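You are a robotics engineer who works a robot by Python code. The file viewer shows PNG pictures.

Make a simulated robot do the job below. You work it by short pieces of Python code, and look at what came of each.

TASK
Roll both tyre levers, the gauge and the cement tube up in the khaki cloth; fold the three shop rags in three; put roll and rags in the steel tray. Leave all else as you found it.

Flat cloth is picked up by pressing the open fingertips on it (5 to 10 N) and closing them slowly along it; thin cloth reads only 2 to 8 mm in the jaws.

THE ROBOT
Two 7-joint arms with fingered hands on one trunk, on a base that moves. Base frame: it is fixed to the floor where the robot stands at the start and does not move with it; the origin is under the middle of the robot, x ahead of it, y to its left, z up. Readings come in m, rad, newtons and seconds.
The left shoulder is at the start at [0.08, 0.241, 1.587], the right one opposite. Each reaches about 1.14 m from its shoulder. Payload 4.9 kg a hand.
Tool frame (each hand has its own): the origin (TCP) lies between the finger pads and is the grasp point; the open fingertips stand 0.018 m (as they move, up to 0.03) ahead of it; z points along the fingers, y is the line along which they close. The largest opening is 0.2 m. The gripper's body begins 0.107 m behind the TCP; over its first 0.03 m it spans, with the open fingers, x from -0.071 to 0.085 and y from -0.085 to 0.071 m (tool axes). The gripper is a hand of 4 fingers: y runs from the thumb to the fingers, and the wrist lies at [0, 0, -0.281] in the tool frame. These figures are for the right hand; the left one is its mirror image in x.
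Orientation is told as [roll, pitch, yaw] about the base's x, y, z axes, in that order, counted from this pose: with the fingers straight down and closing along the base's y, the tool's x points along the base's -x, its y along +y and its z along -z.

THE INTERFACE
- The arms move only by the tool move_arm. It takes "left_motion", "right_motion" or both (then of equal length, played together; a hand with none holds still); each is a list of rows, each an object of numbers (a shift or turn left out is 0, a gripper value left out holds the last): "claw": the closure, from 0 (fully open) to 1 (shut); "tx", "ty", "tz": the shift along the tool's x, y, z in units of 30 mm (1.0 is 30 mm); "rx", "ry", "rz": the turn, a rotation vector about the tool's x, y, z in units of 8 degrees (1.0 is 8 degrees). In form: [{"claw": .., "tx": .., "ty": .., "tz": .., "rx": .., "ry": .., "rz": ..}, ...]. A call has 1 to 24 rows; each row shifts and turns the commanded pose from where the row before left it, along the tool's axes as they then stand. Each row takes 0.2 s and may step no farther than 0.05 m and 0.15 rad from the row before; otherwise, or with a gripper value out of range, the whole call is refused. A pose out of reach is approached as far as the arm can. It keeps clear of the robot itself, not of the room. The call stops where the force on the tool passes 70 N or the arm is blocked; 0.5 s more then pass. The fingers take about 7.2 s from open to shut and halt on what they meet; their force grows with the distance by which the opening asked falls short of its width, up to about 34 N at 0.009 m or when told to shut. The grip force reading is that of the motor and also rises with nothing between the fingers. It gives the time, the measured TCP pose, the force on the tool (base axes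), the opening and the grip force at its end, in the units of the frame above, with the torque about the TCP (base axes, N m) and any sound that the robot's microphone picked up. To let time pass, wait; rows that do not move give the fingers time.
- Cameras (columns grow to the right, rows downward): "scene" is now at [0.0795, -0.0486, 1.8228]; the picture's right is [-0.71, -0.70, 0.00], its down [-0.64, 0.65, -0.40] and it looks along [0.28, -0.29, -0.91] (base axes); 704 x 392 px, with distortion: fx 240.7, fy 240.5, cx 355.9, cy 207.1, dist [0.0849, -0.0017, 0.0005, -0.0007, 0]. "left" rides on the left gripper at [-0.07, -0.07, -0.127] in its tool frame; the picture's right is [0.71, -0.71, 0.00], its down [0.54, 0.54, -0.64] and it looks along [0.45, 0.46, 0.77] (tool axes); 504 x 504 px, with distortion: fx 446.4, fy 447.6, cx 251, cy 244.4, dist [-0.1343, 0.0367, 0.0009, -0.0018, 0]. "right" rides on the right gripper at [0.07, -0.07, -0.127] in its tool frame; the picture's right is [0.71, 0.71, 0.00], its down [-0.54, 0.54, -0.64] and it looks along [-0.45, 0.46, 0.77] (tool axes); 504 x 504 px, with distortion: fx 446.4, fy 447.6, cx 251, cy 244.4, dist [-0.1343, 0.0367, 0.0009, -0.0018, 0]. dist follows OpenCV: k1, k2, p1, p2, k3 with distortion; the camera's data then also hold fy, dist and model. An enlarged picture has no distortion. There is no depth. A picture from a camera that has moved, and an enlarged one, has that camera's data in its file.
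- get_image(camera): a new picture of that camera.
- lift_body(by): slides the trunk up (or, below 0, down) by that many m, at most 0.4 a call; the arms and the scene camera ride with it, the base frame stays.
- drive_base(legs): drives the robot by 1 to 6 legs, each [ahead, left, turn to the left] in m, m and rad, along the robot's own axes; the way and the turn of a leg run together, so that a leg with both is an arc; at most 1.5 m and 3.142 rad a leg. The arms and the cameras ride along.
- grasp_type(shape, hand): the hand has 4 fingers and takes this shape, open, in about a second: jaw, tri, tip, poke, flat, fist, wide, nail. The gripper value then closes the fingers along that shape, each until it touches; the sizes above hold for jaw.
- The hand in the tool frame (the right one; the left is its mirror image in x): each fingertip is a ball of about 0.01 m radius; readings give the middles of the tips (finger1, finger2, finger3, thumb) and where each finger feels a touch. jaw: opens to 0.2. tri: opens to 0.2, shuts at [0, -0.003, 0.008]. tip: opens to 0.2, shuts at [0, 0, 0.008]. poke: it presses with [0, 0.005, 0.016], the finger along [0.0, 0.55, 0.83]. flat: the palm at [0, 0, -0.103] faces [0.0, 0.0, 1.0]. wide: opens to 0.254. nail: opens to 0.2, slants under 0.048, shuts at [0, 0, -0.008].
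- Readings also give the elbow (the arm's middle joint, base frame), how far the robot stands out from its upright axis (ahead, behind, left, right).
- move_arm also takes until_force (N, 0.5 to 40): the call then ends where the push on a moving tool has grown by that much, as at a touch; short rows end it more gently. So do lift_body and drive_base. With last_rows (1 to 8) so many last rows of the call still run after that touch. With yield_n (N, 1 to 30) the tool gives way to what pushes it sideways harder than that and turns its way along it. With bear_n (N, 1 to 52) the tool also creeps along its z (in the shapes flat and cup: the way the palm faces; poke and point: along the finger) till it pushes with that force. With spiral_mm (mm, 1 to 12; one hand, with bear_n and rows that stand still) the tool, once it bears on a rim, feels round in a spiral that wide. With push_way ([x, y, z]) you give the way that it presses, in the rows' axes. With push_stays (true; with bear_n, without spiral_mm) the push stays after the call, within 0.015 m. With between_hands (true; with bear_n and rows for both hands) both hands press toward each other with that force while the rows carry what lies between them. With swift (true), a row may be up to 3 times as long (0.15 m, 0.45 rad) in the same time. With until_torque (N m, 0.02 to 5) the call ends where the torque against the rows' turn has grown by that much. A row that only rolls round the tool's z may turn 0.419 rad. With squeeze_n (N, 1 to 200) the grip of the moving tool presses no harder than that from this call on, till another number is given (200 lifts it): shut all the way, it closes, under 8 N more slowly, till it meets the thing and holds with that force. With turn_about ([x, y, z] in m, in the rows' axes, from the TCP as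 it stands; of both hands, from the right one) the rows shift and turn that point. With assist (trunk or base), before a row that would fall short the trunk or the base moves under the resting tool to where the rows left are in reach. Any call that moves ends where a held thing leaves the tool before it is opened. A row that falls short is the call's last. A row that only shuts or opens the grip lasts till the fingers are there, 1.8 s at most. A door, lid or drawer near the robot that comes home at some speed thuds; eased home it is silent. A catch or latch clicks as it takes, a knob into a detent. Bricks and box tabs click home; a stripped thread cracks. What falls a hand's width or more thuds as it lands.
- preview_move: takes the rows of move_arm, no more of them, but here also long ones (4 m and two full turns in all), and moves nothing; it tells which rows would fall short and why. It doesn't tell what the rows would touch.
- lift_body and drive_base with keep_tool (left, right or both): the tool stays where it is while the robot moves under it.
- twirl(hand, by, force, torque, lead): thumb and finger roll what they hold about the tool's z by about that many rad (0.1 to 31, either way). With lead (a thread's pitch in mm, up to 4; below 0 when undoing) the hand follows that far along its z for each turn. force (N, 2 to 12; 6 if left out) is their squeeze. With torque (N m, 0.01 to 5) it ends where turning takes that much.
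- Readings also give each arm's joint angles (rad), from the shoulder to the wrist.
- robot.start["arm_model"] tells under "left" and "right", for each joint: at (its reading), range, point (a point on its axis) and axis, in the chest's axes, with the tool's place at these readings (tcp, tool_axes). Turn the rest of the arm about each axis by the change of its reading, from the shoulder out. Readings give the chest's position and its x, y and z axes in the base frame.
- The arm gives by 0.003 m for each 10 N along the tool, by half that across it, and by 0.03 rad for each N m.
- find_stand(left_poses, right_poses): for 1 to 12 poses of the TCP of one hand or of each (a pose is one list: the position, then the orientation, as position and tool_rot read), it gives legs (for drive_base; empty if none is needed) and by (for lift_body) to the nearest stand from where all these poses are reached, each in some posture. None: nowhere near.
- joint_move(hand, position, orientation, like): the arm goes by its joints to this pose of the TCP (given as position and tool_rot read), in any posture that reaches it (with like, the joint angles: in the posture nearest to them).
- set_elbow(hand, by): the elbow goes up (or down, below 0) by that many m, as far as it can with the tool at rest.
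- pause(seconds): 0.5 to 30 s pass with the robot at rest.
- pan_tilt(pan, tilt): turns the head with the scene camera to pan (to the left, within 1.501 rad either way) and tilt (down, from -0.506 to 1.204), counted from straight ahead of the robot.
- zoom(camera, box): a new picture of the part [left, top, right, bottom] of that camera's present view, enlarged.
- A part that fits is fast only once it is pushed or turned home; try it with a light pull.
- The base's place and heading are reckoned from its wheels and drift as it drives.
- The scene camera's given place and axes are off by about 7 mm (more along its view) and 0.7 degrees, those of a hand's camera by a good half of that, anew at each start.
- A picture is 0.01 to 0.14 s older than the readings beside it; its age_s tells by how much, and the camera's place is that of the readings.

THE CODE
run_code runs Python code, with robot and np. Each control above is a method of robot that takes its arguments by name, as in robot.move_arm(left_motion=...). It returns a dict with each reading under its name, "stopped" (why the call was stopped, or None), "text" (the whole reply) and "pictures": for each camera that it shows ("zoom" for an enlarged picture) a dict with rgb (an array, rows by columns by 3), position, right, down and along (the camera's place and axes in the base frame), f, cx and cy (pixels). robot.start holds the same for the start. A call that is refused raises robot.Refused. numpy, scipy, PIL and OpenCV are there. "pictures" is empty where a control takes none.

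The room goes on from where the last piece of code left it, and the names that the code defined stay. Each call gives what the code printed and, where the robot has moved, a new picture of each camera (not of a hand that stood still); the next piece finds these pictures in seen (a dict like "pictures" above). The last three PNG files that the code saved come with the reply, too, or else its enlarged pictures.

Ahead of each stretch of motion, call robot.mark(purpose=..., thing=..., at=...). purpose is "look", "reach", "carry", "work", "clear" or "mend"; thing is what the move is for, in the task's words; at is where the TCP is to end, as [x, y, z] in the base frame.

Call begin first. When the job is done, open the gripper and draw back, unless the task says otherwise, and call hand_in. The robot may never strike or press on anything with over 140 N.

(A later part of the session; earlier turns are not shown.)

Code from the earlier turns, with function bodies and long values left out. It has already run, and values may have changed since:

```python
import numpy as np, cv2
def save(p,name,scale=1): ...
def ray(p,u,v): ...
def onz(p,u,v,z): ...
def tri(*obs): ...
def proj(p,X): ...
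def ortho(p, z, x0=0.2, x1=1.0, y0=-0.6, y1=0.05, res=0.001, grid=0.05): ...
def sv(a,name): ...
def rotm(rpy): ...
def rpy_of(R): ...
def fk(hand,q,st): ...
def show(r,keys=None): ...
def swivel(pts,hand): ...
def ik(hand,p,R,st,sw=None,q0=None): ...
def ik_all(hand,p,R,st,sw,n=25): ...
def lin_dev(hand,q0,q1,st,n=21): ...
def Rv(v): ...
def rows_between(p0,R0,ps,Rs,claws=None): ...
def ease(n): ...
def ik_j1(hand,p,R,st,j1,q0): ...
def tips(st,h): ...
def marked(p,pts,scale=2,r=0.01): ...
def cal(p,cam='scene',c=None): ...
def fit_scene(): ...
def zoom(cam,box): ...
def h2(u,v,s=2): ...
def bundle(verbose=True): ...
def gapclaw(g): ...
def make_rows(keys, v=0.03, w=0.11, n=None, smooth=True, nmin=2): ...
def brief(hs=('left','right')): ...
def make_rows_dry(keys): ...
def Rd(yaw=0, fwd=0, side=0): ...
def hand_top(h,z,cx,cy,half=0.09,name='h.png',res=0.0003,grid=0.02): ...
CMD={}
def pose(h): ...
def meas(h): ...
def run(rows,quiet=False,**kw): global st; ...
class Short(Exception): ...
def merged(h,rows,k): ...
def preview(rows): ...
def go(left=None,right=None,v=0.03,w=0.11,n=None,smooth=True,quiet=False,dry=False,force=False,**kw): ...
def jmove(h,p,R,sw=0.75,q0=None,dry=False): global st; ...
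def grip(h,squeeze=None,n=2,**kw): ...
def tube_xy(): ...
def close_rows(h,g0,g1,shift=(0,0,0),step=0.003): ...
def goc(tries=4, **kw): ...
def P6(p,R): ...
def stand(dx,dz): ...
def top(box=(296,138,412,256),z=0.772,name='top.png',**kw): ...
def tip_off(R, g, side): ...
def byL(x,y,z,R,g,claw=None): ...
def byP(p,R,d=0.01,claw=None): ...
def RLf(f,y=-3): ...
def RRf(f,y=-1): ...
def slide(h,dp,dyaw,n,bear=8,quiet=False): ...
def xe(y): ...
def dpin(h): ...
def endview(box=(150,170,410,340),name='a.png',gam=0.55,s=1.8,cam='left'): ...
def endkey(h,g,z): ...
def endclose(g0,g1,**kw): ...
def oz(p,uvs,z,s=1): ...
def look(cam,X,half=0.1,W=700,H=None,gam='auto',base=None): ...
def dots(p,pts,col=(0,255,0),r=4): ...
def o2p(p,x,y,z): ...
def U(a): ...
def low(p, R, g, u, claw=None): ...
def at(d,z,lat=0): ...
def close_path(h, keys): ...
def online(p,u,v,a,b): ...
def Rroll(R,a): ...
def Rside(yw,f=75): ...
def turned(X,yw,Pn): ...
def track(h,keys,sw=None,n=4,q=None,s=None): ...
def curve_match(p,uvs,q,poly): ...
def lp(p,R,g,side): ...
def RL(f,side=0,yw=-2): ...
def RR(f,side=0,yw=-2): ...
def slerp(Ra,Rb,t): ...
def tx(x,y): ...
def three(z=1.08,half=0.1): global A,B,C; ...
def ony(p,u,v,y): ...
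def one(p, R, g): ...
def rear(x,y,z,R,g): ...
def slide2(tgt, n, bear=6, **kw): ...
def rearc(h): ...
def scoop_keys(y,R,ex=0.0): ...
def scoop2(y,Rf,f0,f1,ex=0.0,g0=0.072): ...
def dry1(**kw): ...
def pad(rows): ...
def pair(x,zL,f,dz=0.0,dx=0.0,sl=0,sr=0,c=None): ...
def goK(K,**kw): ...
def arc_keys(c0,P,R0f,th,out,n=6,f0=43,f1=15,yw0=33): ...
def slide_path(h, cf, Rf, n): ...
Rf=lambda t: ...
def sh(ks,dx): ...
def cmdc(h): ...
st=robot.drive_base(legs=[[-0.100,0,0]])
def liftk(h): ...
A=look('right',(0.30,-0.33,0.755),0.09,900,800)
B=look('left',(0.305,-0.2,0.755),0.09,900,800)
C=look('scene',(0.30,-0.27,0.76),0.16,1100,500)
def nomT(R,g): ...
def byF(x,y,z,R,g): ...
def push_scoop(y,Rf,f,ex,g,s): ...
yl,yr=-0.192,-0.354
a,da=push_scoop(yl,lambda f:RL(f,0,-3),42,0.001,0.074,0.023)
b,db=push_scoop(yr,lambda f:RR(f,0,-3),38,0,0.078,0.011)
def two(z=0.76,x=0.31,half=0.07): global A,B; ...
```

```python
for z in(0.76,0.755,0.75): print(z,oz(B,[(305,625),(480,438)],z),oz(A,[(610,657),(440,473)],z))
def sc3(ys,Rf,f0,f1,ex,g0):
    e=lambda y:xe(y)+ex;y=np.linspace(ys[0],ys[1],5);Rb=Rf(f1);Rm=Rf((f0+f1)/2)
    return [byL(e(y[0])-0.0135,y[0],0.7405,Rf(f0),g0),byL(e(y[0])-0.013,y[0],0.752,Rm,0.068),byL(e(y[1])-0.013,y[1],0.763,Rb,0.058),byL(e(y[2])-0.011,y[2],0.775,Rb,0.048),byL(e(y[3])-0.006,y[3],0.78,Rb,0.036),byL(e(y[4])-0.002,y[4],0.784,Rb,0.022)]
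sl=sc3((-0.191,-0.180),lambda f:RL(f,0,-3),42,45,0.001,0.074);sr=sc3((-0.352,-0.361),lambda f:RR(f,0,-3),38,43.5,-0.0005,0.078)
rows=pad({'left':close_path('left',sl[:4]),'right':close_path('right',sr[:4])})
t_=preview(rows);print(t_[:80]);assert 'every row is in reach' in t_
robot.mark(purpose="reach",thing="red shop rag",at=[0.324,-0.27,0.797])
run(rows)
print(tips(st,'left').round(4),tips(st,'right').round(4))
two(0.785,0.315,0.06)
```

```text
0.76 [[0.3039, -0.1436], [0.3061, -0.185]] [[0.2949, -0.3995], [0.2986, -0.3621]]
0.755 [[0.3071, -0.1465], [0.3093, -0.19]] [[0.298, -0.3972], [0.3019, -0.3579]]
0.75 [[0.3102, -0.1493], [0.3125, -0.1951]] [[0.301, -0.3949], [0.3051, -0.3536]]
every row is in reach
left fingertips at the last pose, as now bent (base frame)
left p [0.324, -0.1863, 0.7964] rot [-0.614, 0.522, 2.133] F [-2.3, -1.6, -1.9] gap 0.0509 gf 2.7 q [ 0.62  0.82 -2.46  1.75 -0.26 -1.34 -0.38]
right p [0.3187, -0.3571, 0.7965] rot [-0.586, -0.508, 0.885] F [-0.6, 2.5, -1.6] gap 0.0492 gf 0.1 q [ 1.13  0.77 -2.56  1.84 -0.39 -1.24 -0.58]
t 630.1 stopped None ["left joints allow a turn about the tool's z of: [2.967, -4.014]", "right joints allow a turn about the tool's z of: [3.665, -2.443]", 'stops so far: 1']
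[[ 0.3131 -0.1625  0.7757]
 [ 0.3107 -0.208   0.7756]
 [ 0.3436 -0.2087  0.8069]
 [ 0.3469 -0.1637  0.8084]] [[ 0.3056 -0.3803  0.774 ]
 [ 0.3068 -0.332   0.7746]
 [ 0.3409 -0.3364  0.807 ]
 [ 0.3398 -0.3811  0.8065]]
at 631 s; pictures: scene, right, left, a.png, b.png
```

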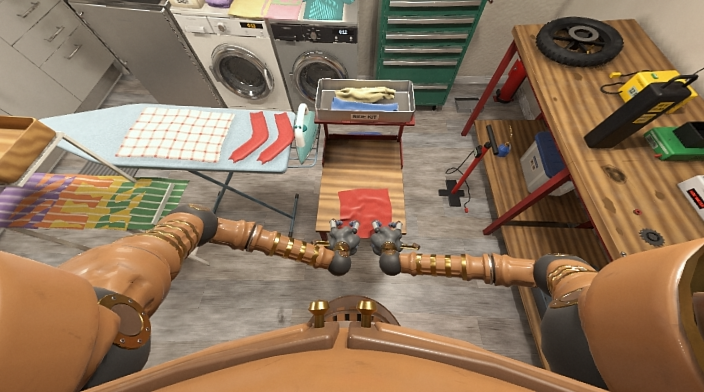

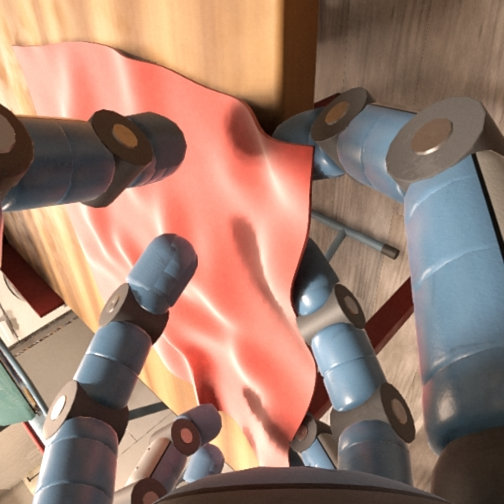

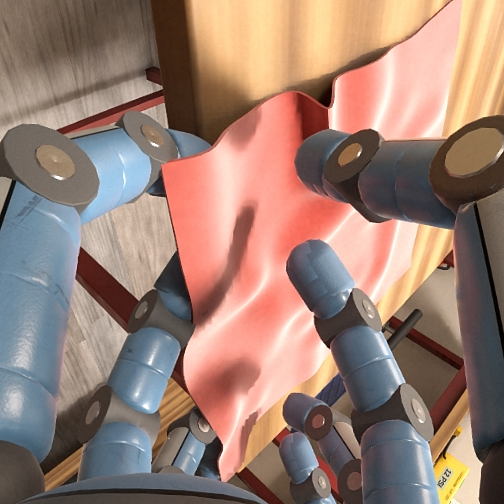

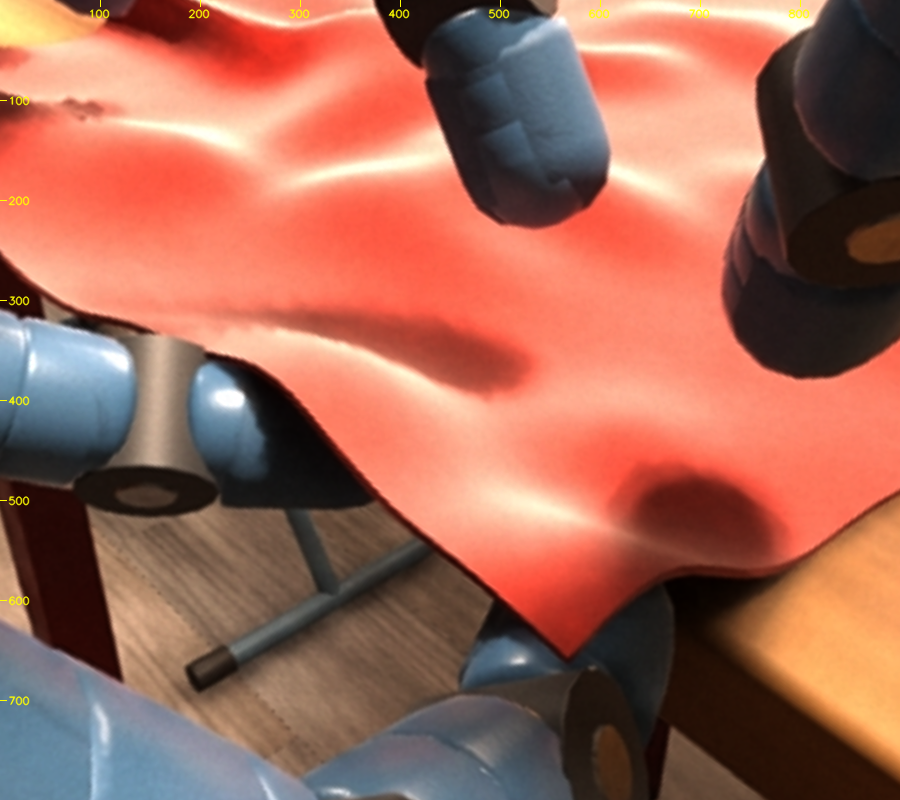

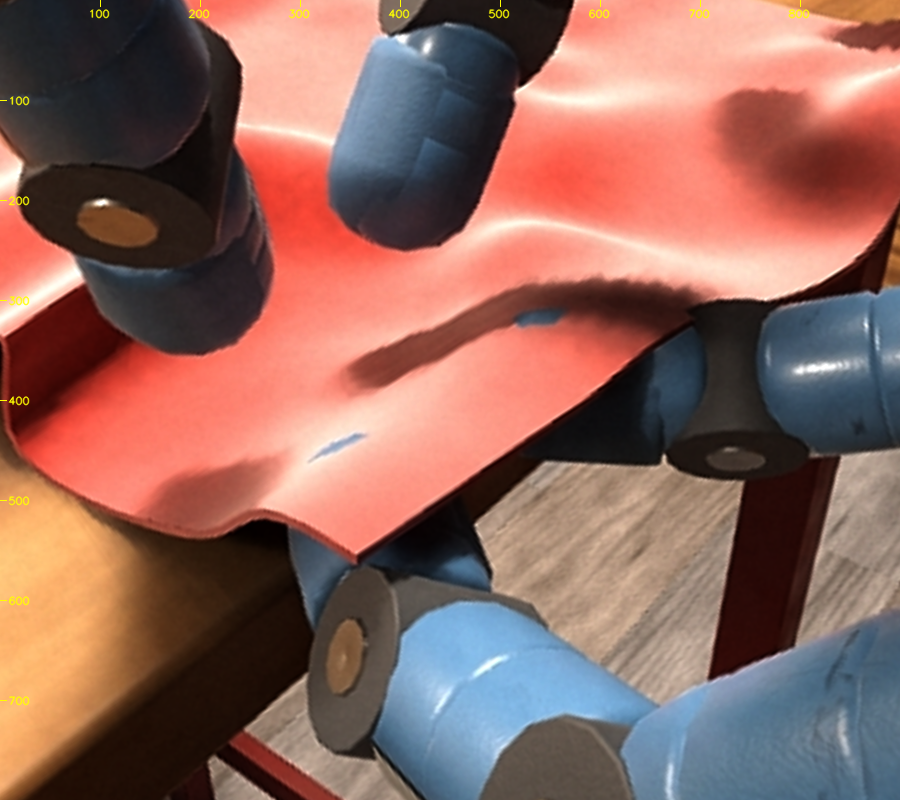

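```python
print(oz(B,[(357,560),(520,455),(690,325)],0.787),oz(A,[(571,658),(430,540),(270,372)],0.787))
Rl=RL(45,0,-3);Rr=RR(43,0,-3)
sl=[byL(xe(-0.18)-0.007,-0.1805,0.780,Rl,0.036),byL(xe(-0.175)-0.004,-0.1755,0.784,Rl,0.02)]
sr=[byL(xe(-0.36)-0.008,-0.361,0.780,Rr,0.036),byL(xe(-0.366)-0.005,-0.366,0.784,Rr,0.02)]
rows=pad({'left':close_path('left',sl),'right':close_path('right',sr)})
t_=preview(rows);print(t_[:80]);assert 'every row is in reach' in t_
robot.mark(purpose="work",thing="red shop rag",at=[0.323,-0.27,0.8])
run(rows,quiet=True)
grip(['left','right'],10,n=3)
print(tips(st,'left').round(4),tips(st,'right').round(4),dpin('left'),dpin('right'))
two(0.795,0.32,0.05)
```

```text
[[0.3091, -0.1579], [0.3048, -0.184], [0.3016, -0.2224]] [[0.2919, -0.3932], [0.2932, -0.3704], [0.2996, -0.3309]]
every row is in reach
left fingertips at the last pose, as now bent (base frame)
left p [0.3244, -0.1757, 0.8001] rot [-0.614, 0.522, 2.135] F [-2.9, -1.6, -4.4] gap 0.0 gf 10.0 q [ 0.64  0.84 -2.47  1.78 -0.27 -1.34 -0.37]
right p [0.3199, -0.3651, 0.7992] rot [-0.578, -0.503, 0.881] F [0.3, 2.7, 1.4] gap 0.0 gf 10.6 q [ 1.11  0.8  -2.56  1.86 -0.36 -1.24 -0.56]
t 635.2 stopped None ['left_mean force: [-2.78, -1.52, -4.19]', 'right_mean force: [0.21, 2.68, 1.36]', "left joints allow a turn about the tool's z of: [2.967, -4.014]", "right joints allow a turn about the tool's z of: [3.665, -2.269]", 'stops so far: 1']
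[[ 0.3248 -0.1698  0.7837]
 [ 0.3256 -0.1841  0.7848]
 [ 0.3384 -0.1829  0.7967]
 [ 0.3368 -0.1684  0.7979]] [[ 0.3193 -0.372   0.7835]
 [ 0.3204 -0.3577  0.7856]
 [ 0.3352 -0.3577  0.7963]
 [ 0.3316 -0.3722  0.7958]] 0.01155 0.0111
at 636 s; pictures: scene, right, left, a.png, b.png
```

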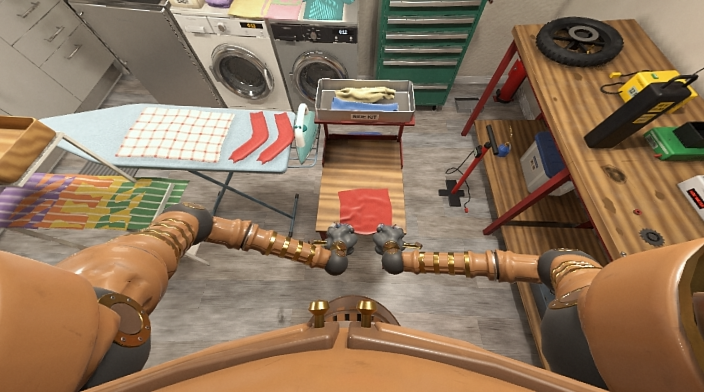

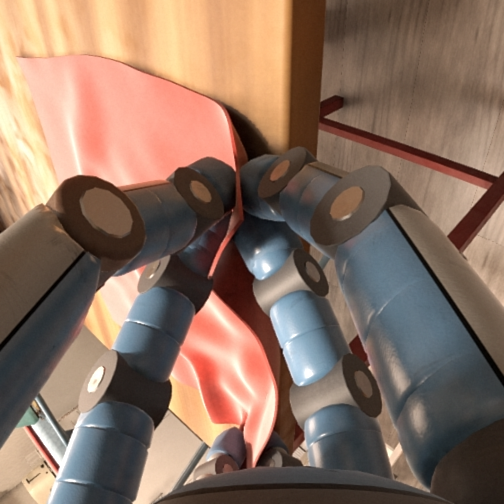

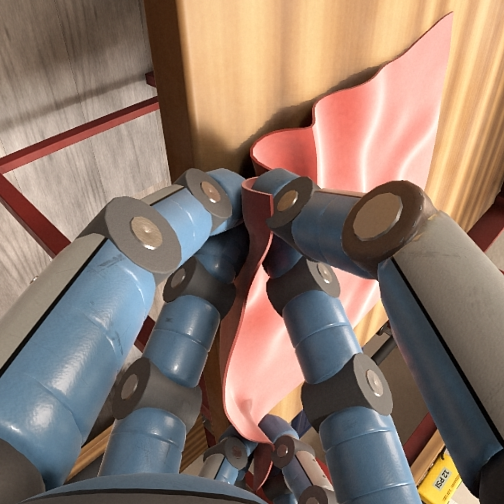

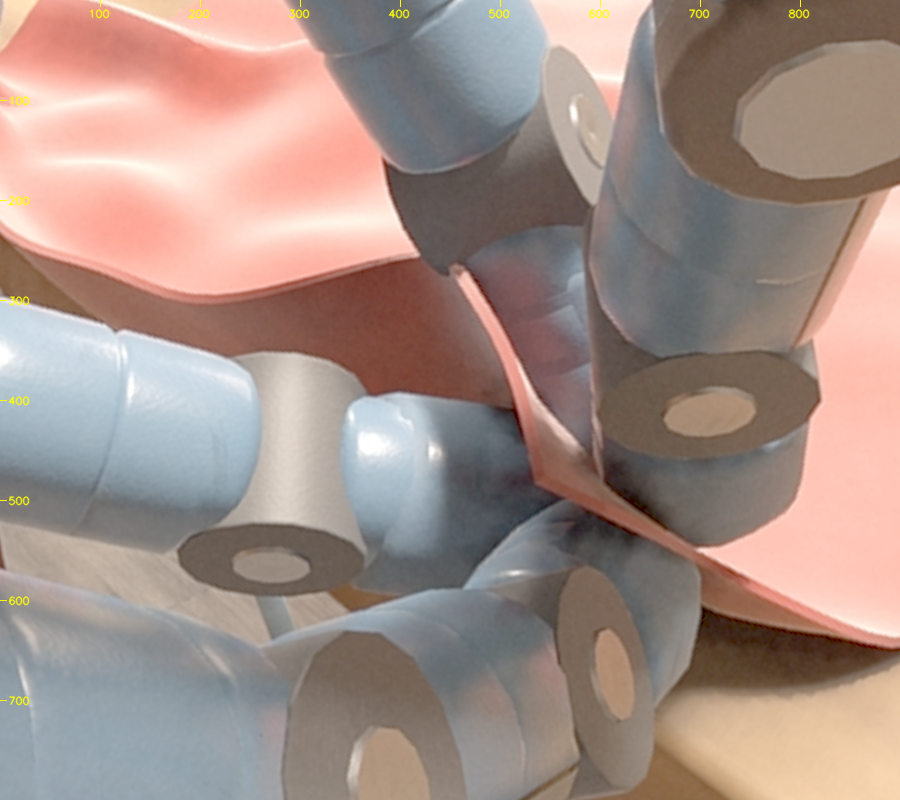

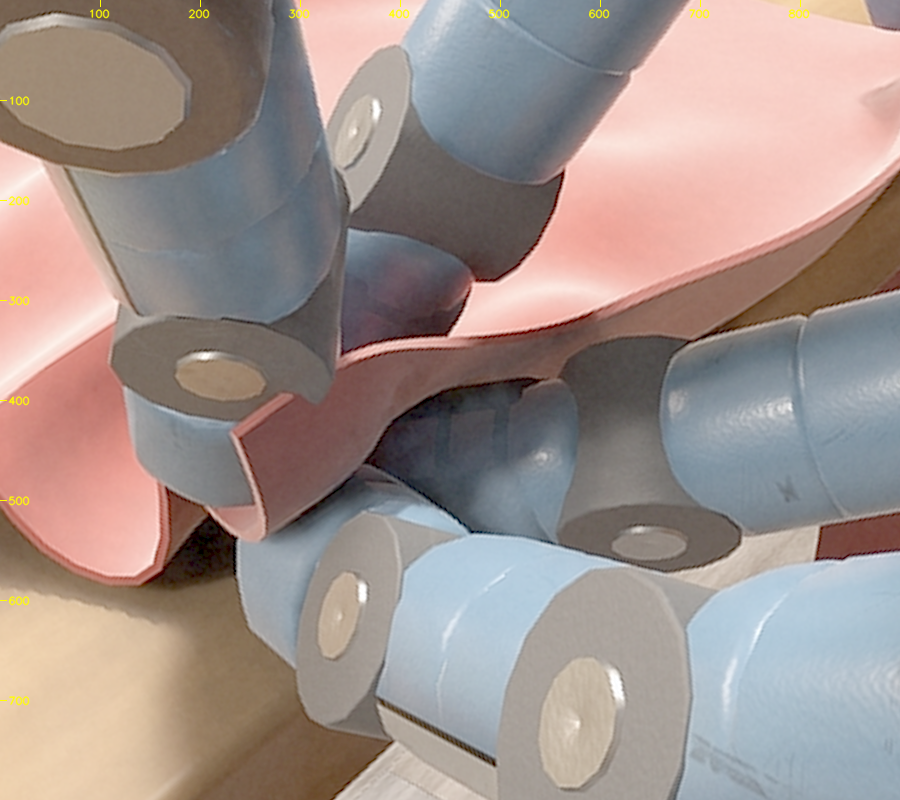

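```python
yL,yR=-0.1745,-0.3655;dl,dr=dpin('left'),dpin('right')
K=[pair(0.35,0.84,42),pair(0.43,0.96,32),pair(0.49,1.07,24),pair(0.52,1.25,30),pair(0.545,1.385,39)]
print(dry1(left=[k[0] for k in K],right=[k[1] for k in K]))
robot.mark(purpose="carry",thing="red shop rag",at=[0.54,-0.27,1.39])
goK(K,v=0.025,w=0.08)
S=look('scene',(0.55,-0.27,1.25),0.2,1000,900);sv(S['rgb'],'c.png')
A=look('right',(0.55,-0.33,1.2),0.13,800,800);B=look('left',(0.55,-0.2,1.2),0.13,800,800);sv(A['rgb'],'a.png');sv(B['rgb'],'b.png')
```

```text
rows 24 every row is in reach
left p [0.5399, -0.1733, 1.3948] rot [-0.518, 0.464, 2.201] F [-2.7, 0.7, -2.7] gap 0.0 gf 9.7 q [ 0.6   1.62 -1.41  2.11  1.01 -1.6  -0.92]
right p [0.5388, -0.3632, 1.392] rot [-0.513, -0.461, 0.869] F [-0.6, 1.8, -0.5] gap 0.0 gf 9.3 q [ 0.78  1.47 -1.31  2.19  0.96 -1.71 -1.04]
t 648.0 stopped None ["left joints allow a turn about the tool's z of: [2.269, -4.189]", "right joints allow a turn about the tool's z of: [4.363, -2.269]", 'stops so far: 1']
at 650 s; pictures: scene, right, left, c.png, a.png, b.png
```

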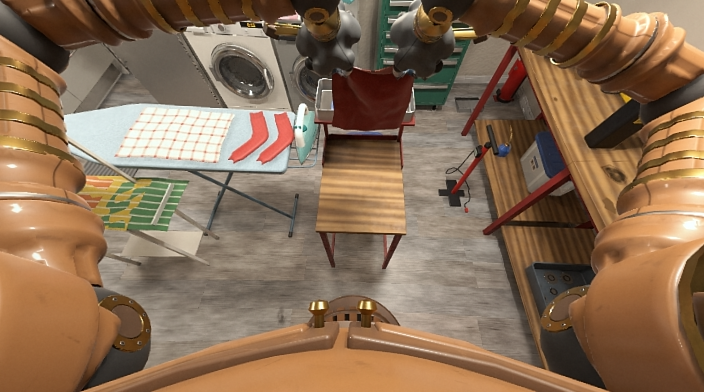

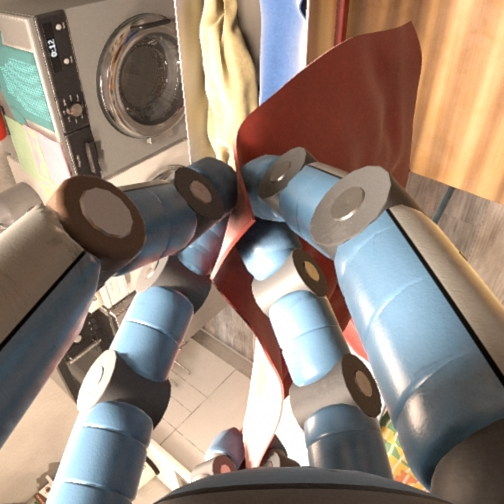

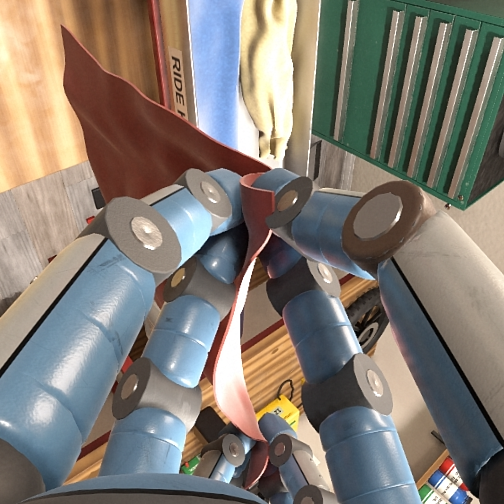

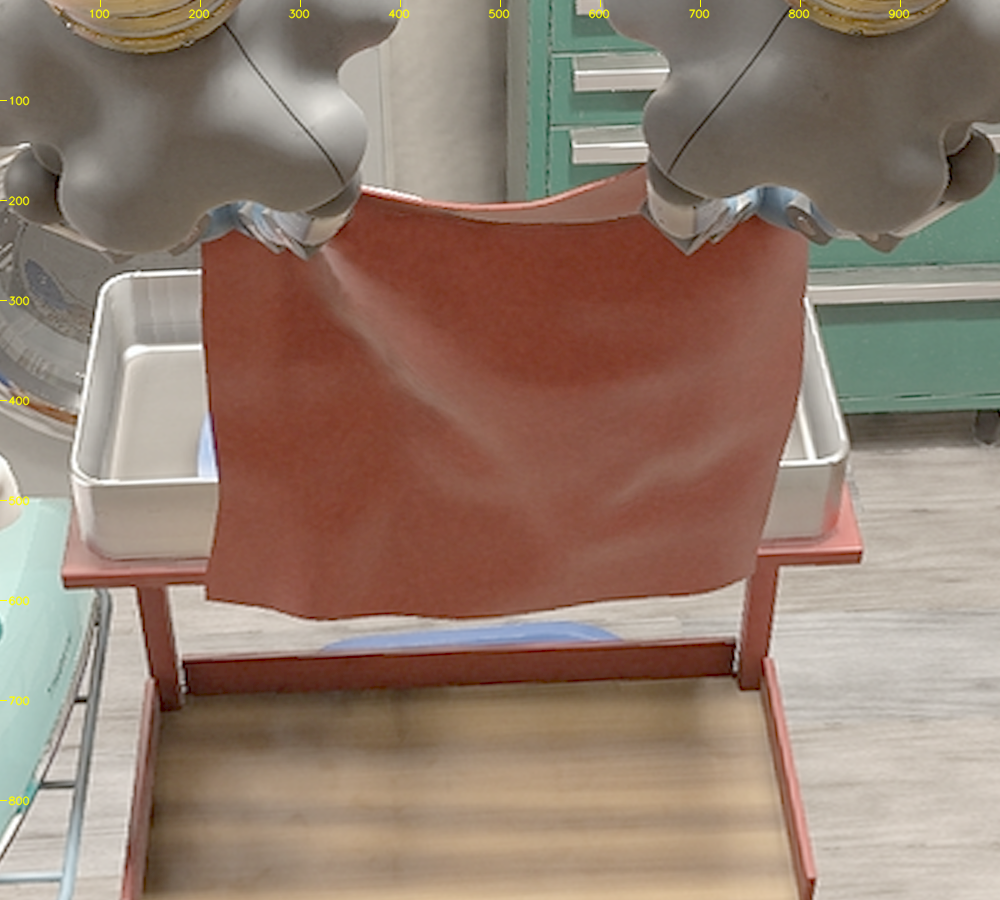

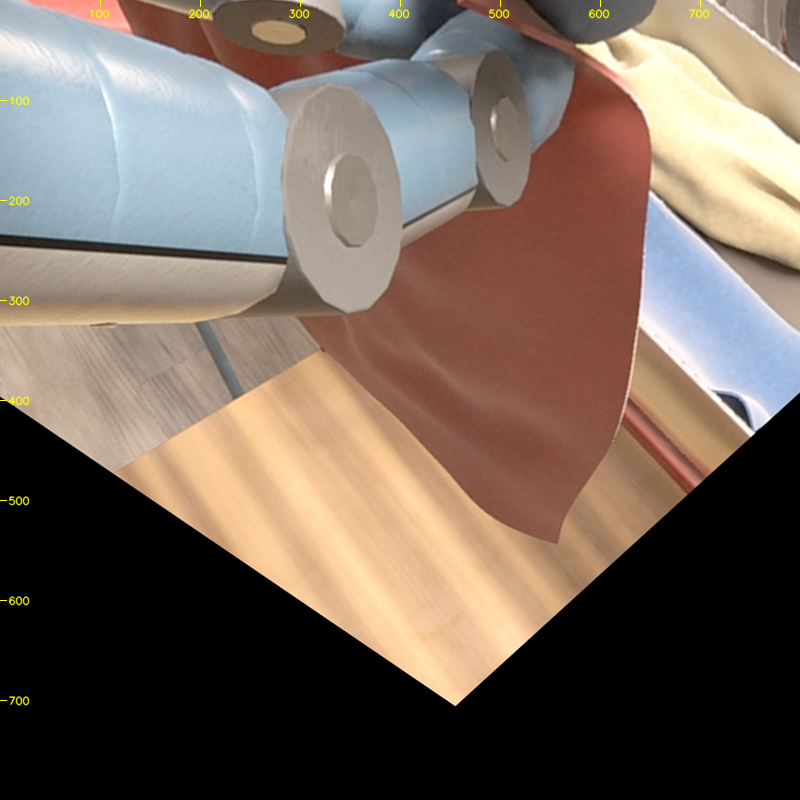

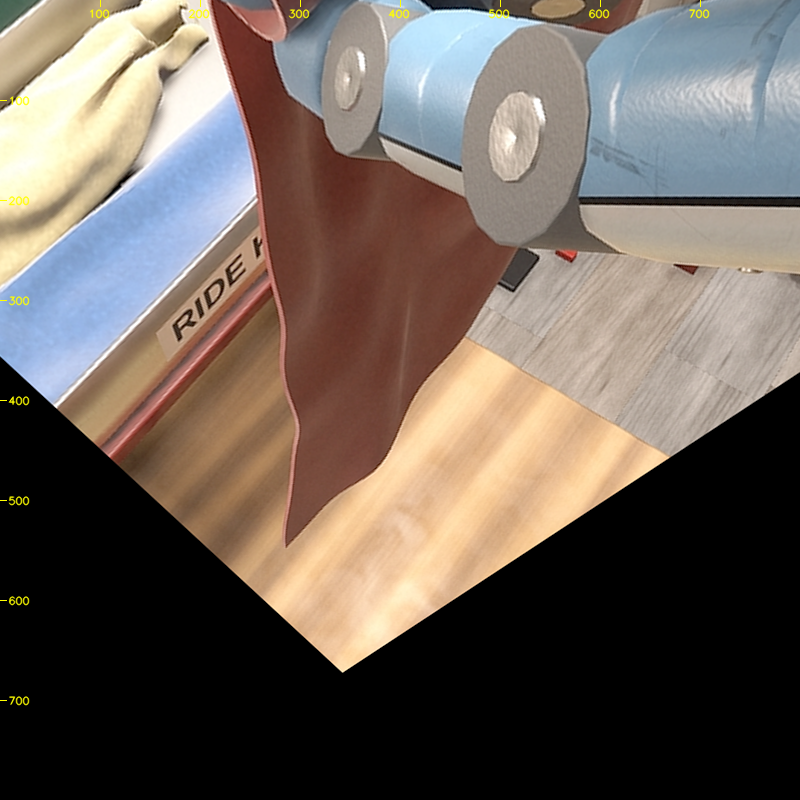

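```python
print('L',tri((S,206,599),(B,287,547)),'R',tri((S,755,574),(A,558,543)))
print(tips(st,'left').mean(0),tips(st,'right').mean(0))
for u,v in((320,619),(480,617),(600,600),(700,593)):
    o,d=ray(S,u,v);print([(o+d*(x-o[0])/d[0]).round(3) for x in(0.545,0.555)])
```

```text
L (array([ 0.5597, -0.1459,  1.1662]), [0.0012, 0.0012]) R (array([ 0.5781, -0.3865,  1.1456]), [0.0005, 0.0005])
[ 0.5459 -0.1738  1.3848] [ 0.5448 -0.3629  1.3832]
[array([ 0.545, -0.193,  1.165]), array([ 0.555, -0.193,  1.155])]
[array([ 0.545, -0.261,  1.161]), array([ 0.555, -0.262,  1.151])]
[array([ 0.545, -0.312,  1.168]), array([ 0.555, -0.314,  1.158])]
[array([ 0.545, -0.355,  1.169]), array([ 0.555, -0.357,  1.159])]
at 650 s; pictures: none, as the robot has not moved
```

```python
robot.mark(purpose="carry",thing="red shop rag",at=[0.77,-0.27,1.345])
st=robot.drive_base(legs=[[0.104,0,0]]);CMD.clear();brief()
K=[pair(0.72,1.372,36,dz=-0.01),pair(0.773,1.338,31,dz=-0.017,dx=-0.004)]
print(dry1(left=[k[0] for k in K],right=[k[1] for k in K]))
goK(K,v=0.014,w=0.07)
three(1.11,0.12)
```

```text
left p [0.6453, -0.1711, 1.3936] rot [-0.518, 0.464, 2.203] F [-2.3, 1.0, -1.9] gap 0.0 gf 10.2 q [ 0.6   1.62 -1.41  2.11  1.01 -1.6  -0.92]
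right p [0.6442, -0.3602, 1.3907] rot [-0.513, -0.459, 0.871] F [-0.4, 2.7, 1.9] gap 0.0 gf 9.7 q [ 0.78  1.47 -1.31  2.19  0.96 -1.71 -1.04]
t 652.4 stopped None ['stops so far: 1']
rows 5 every row is in reach
left p [0.7677, -0.1741, 1.3488] rot [-0.405, 0.372, 2.243] F [-2.4, -0.8, -3.7] gap 0.0 gf 9.6 q [ 0.48  1.57 -1.44  1.66  1.09 -1.46 -1.22]
right p [0.7583, -0.3656, 1.3657] rot [-0.401, -0.379, 0.826] F [0.1, 0.8, 1.8] gap 0.0 gf 9.7 q [ 0.66  1.47 -1.32  1.78  1.03 -1.59 -1.28]
t 655.5 stopped None ["left joints allow a turn about the tool's z of: [1.92, -5.934]", "right joints allow a turn about the tool's z of: [4.712, -1.745]", 'stops so far: 1']
at 657 s; pictures: scene, right, left, a.png, b.png, c.png
```

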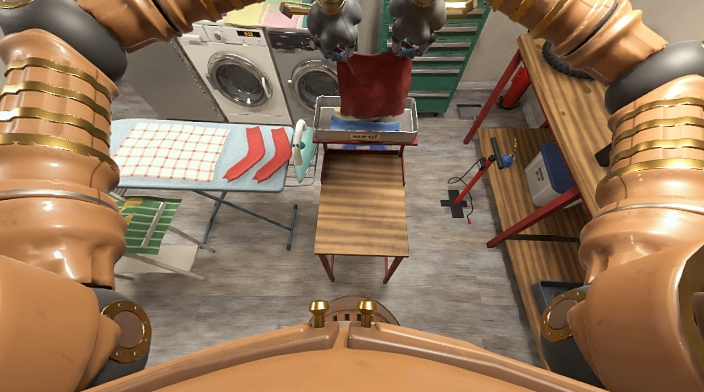

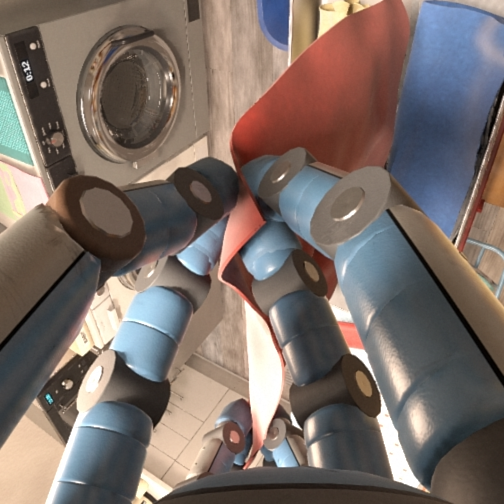

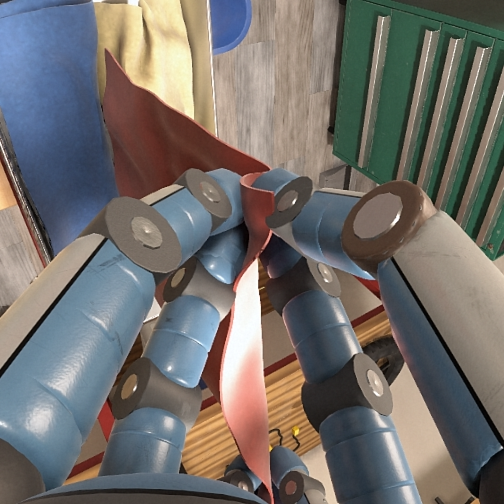

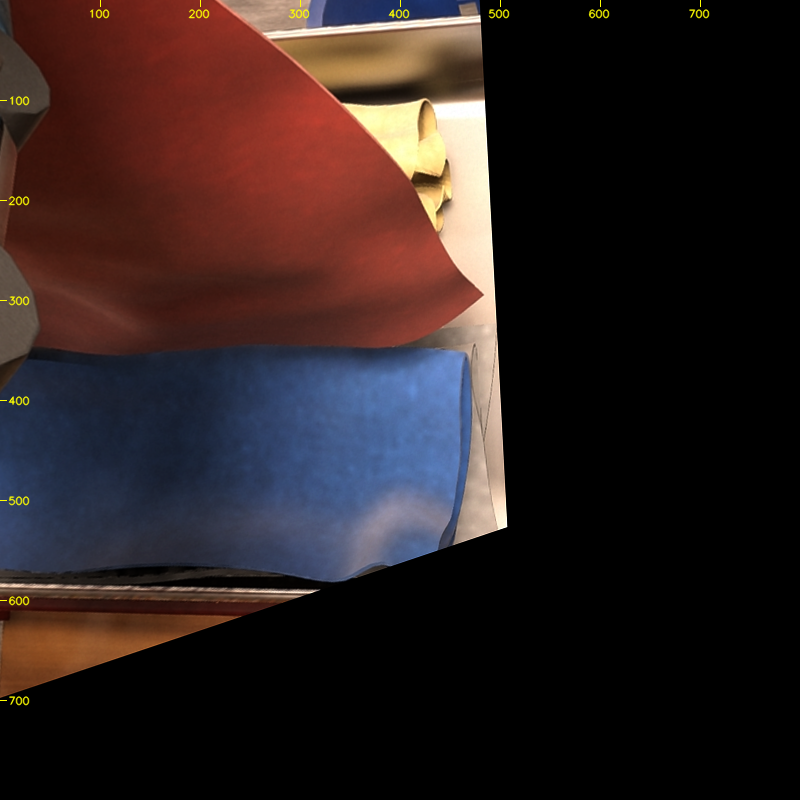

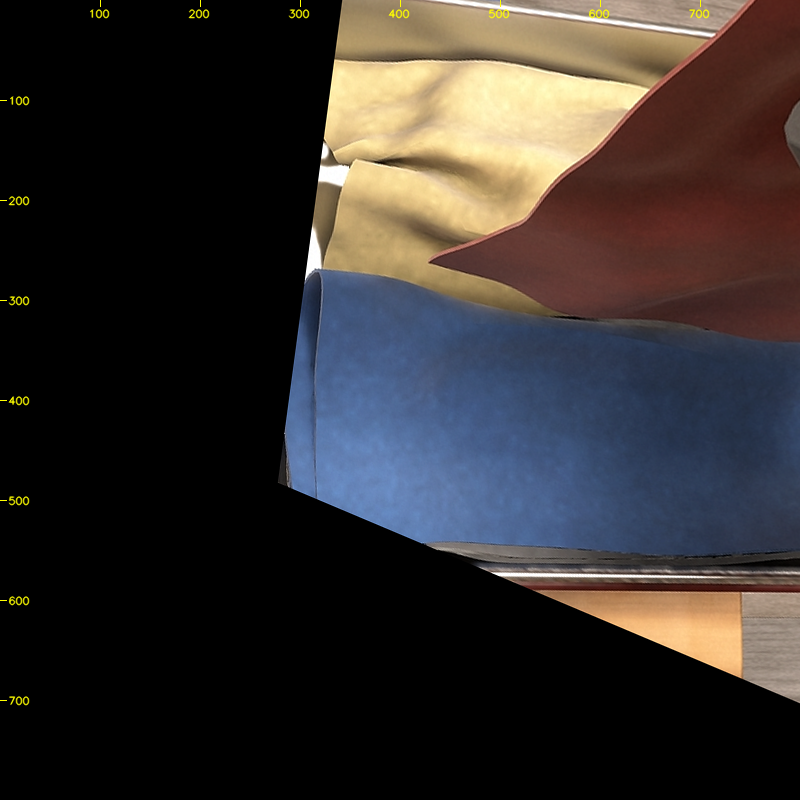

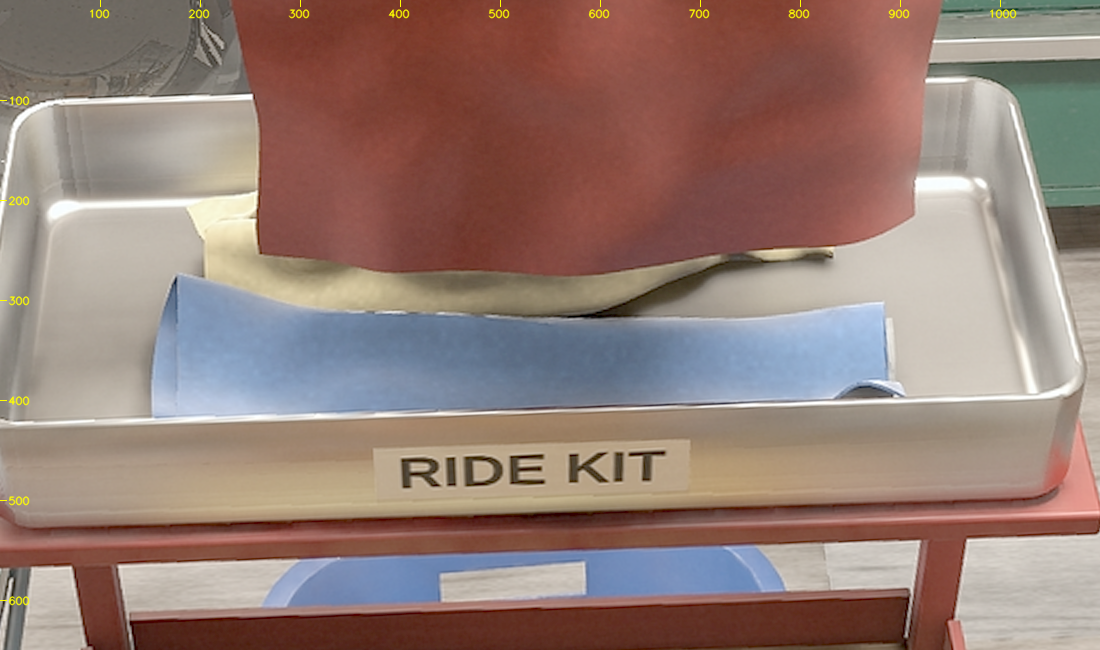

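```python
print('redL',tri((C,259,253),(B,429,262)),'redR',tri((C,914,215),(A,484,294)))
print('blueL',tri((C,177,276),(B,319,270)),'blueR',tri((C,884,303),(A,464,352)))
def hem(cpts,P,pts):
    for u,v in cpts:
        o,d=ray(C,u,v);best=None
        for z in np.arange(1.06,1.16,0.0005):
            X=o+d*(z-o[2])/d[2];q=proj(P,X)[0];pp=np.array(pts);e=abs(np.interp(q[0],pp[:,0],pp[:,1])-q[1])
            if pp[0,0]<=q[0]<=pp[-1,0] and (best is None or e<best[0]): best=(e,X.round(4))
        print(best)
hem([(320,259),(400,272),(500,272)],B,[(429,262),(500,281),(550,312),(600,318),(690,322),(750,339),(799,340)])
hem([(600,275),(700,257),(780,247),(850,243)],A,[(30,347),(120,355),(250,346),(390,347),(440,328),(484,294)])
print('blue far');hem([(320,311),(420,314)],B,[(319,270),(400,280),(470,303),(550,317),(690,330)]);hem([(650,319),(750,320),(820,313)],A,[(30,360),(120,362),(250,346),(390,348),(464,352)])
print(oz(C,[(400,414),(800,398)],1.114),oz(C,[(5,425),(1080,370)],1.114))
```

```text
redL (array([ 0.7866, -0.1668,  1.1098]), [0.0025, 0.0025]) redR (array([ 0.7734, -0.4064,  1.1243]), [0.0016, 0.0016])
blueL (array([ 0.7848, -0.1352,  1.1009]), [0.0016, 0.0016]) blueR (array([ 0.7631, -0.3958,  1.091 ]), [0.0007, 0.0007])
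(np.float64(0.20083274010897867), array([ 0.7854, -0.1869,  1.105 ]))
(np.float64(0.30798305519118685), array([ 0.7737, -0.2163,  1.1075]))
(np.float64(0.32304463430301666), array([ 0.7736, -0.253 ,  1.1055]))
(np.float64(0.6404168933741516), array([ 0.7621, -0.289 ,  1.1125]))
(np.float64(0.2113776387088251), array([ 0.7613, -0.3252,  1.12  ]))
(np.float64(0.5122291802547352), array([ 0.7594, -0.3538,  1.125 ]))
(np.float64(0.26622966101444945), array([ 0.7578, -0.3789,  1.127 ]))
blue far
(np.float64(0.2807785246786807), array([ 0.7829, -0.1855,  1.081 ]))
(np.float64(0.2434340800145378), array([ 0.7773, -0.2229,  1.0825]))
(np.float64(0.46342475444527054), array([ 0.7687, -0.3086,  1.083 ]))
(np.float64(0.5510259616718258), array([ 0.769 , -0.3463,  1.08  ]))
(np.float64(0.27470131958091315), array([ 0.7664, -0.3721,  1.0845]))
[[0.6942, -0.2148], [0.6933, -0.3532]] [[0.6973, -0.0794], [0.701, -0.4529]]
at 657 s; pictures: none, as the robot has not moved
```

```python
K=[pair(0.786,1.333,30,dz=-0.004,dx=0.007),pair(0.770,1.313,28,dz=-0.004,dx=0.007),pair(0.738,1.276,24,dz=-0.004,dx=0.005),pair(0.707,1.237,20,dz=-0.004,dx=0.002)]
print(dry1(left=[k[0] for k in K],right=[k[1] for k in K]))
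robot.mark(purpose="work",thing="red shop rag",at=[0.703,-0.27,1.248])
goK(K,v=0.008,w=0.06)
three(1.09,0.11)
```

```text
rows 6 every row is in reach
left p [0.7066, -0.1746, 1.2473] rot [-0.255, 0.248, 2.288] F [-2.2, -0.1, -2.8] gap 0.0 gf 9.8 q [ 0.49  1.46 -1.52  1.71  1.14 -1.49 -1.19]
right p [0.7036, -0.3647, 1.2506] rot [-0.257, -0.244, 0.782] F [-1.0, 1.4, 2.5] gap 0.0 gf 10.2 q [ 0.69  1.34 -1.41  1.81  1.06 -1.62 -1.27]
t 666.2 stopped None ["left joints allow a turn about the tool's z of: [1.92, -4.712]", "right joints allow a turn about the tool's z of: [4.538, -1.745]", 'stops so far: 1']
at 666 s; pictures: scene, right, left, a.png, b.png, c.png
```

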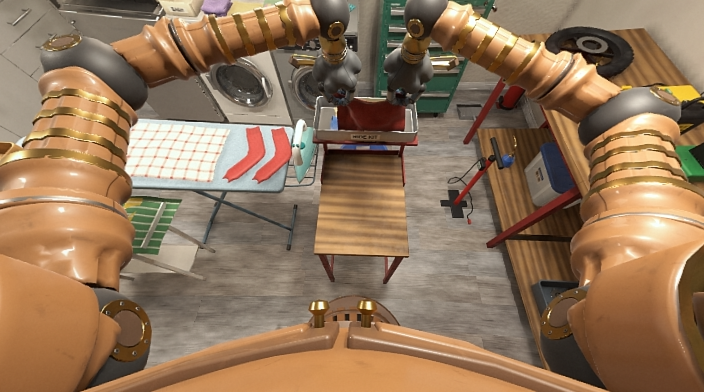

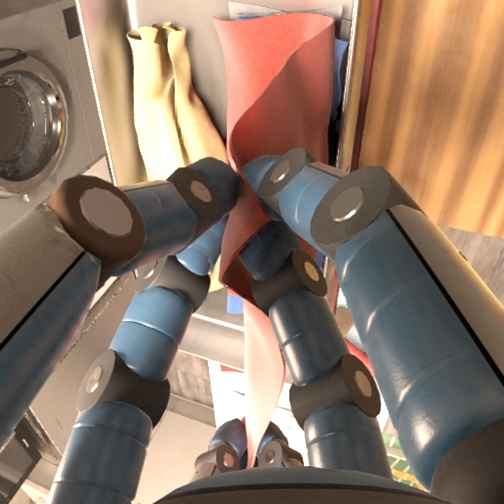

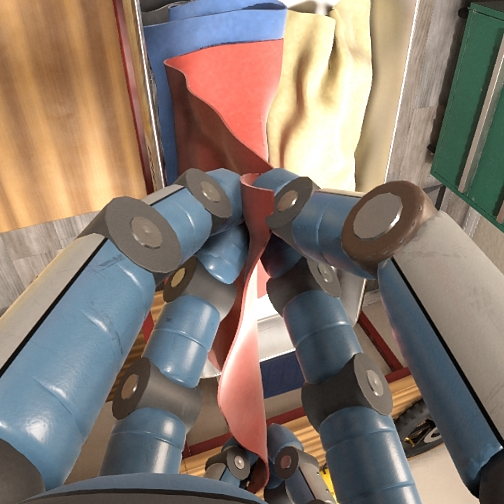

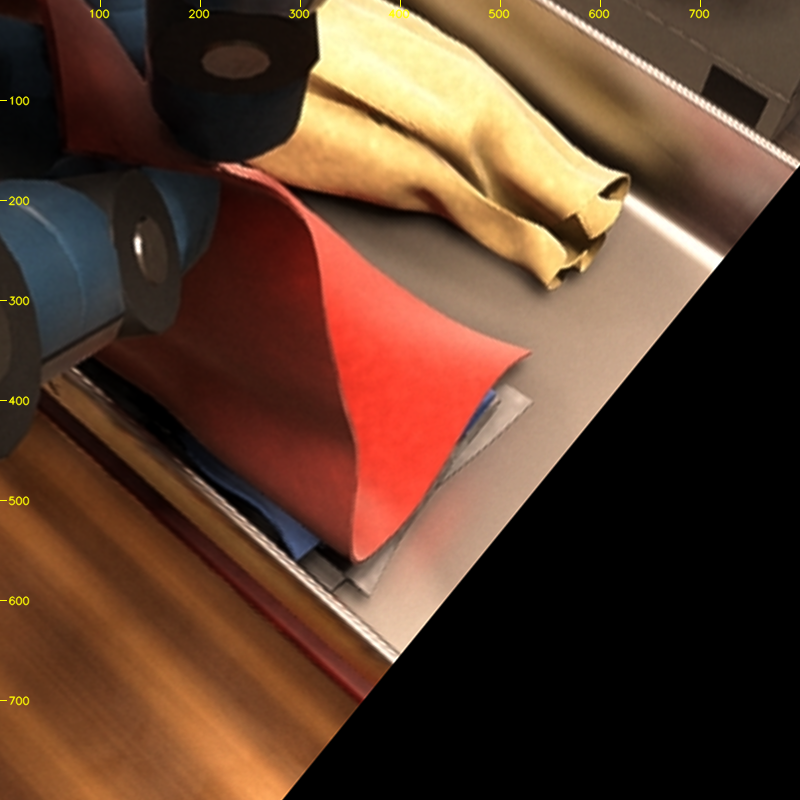

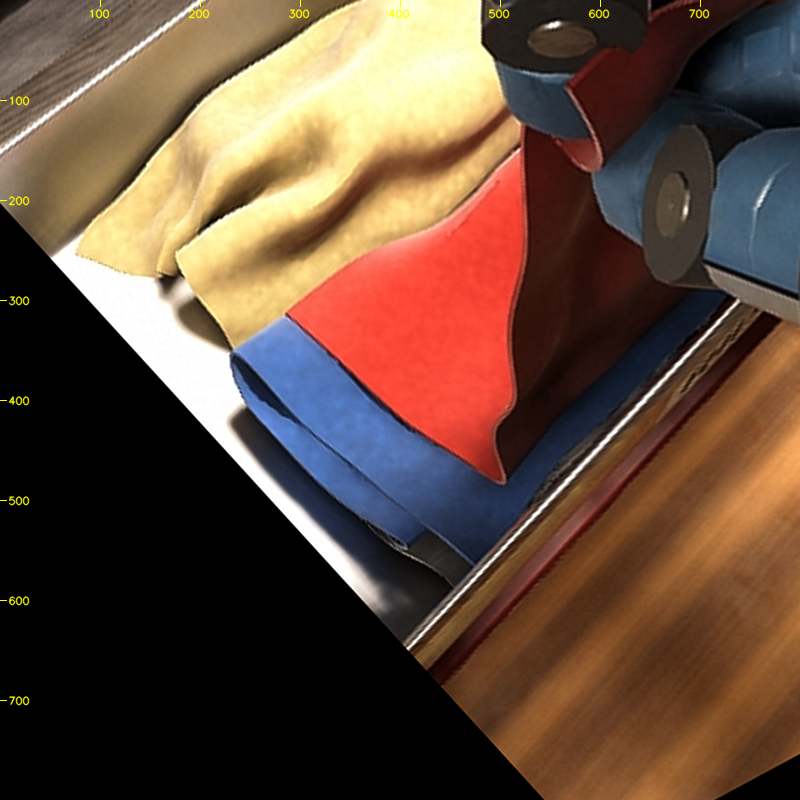

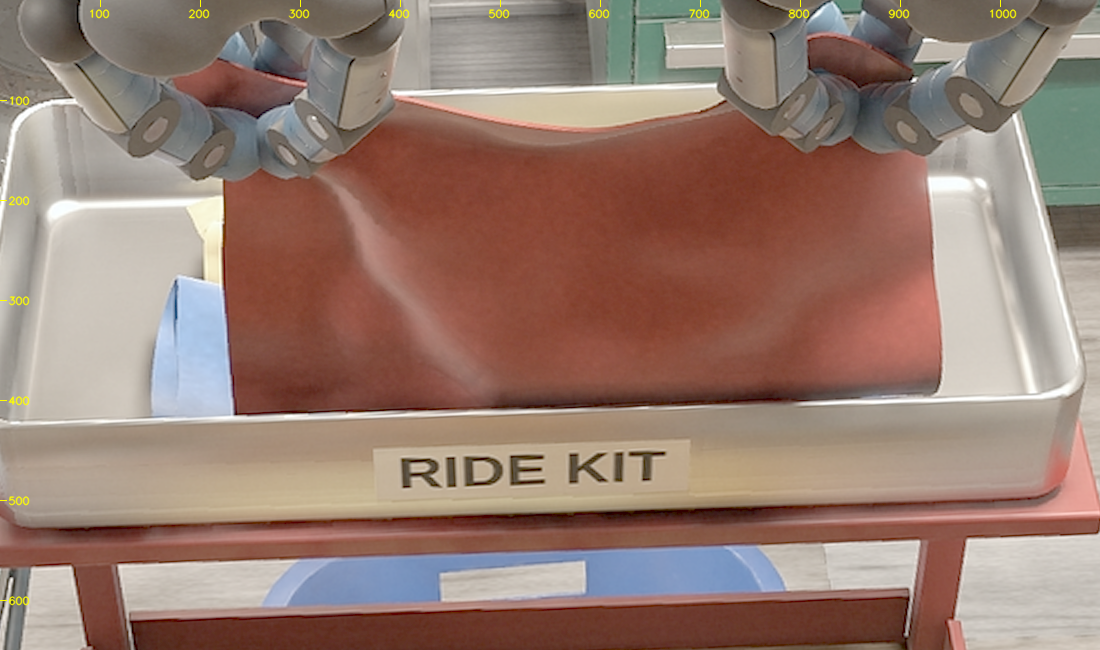

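```python
print('L',oz(B,[(287,315),(370,252),(450,213),(520,150)],1.097),oz(B,[(502,482),(570,400),(640,335)],1.095))
print('R',oz(A,[(530,352),(440,318),(350,250)],1.092),oz(A,[(358,560),(260,490),(180,420),(100,355)],1.10))
print(tri((C,938,385),(A,356,556)))
print('flap corners',tri((C,176,82),(B,567,86)),tips(st,'left').mean(0),tips(st,'right').mean(0))
```

```text
L [[0.7834, -0.1554], [0.7802, -0.1856], [0.772, -0.2107], [0.7713, -0.2412]] [[0.7082, -0.1594], [0.7098, -0.1895], [0.7079, -0.2178]]
R [[0.7788, -0.3989], [0.771, -0.3729], [0.7715, -0.3387]] [[0.7015, -0.4029], [0.6993, -0.3717], [0.7, -0.3423], [0.6997, -0.3123]]
(array([ 0.7004, -0.4035,  1.1099]), [0.0005, 0.0005])
flap corners (array([ 0.7095, -0.1521,  1.2539]), [0.0031, 0.0031]) [ 0.7091 -0.175   1.2359] [ 0.7064 -0.3644  1.2401]
at 666 s; pictures: none, as the robot has not moved
```

```python
yL,yR=-0.1795,-0.3715
K=[pair(0.725,1.222,18,dz=-0.004,dx=0.002),pair(0.782,1.171,14,dz=-0.004,dx=0.003),pair(0.786,1.157,13,dz=-0.003,dx=0.004)]
robot.mark(purpose="work",thing="red shop rag",at=[0.785,-0.275,1.168])
goK(K,v=0.008,w=0.06)
three(1.10,0.1)
```

```text
left p [0.787, -0.1801, 1.1678] rot [-0.168, 0.162, 2.307] F [-0.8, 0.0, -2.2] gap 0.0 gf 9.9 q [ 0.33  1.4  -1.53  1.27  1.2  -1.41 -1.44]
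right p [0.7866, -0.3707, 1.1712] rot [-0.166, -0.162, 0.765] F [-1.7, -0.4, 0.8] gap 0.0 gf 10.1 q [ 0.54  1.31 -1.43  1.39  1.1  -1.51 -1.5 ]
t 670.8 stopped None ["left joints allow a turn about the tool's z of: [1.571, -5.585]", "right joints allow a turn about the tool's z of: [5.76, -1.571]", 'stops so far: 1']
at 671 s; pictures: scene, right, left, a.png, b.png, c.png
```

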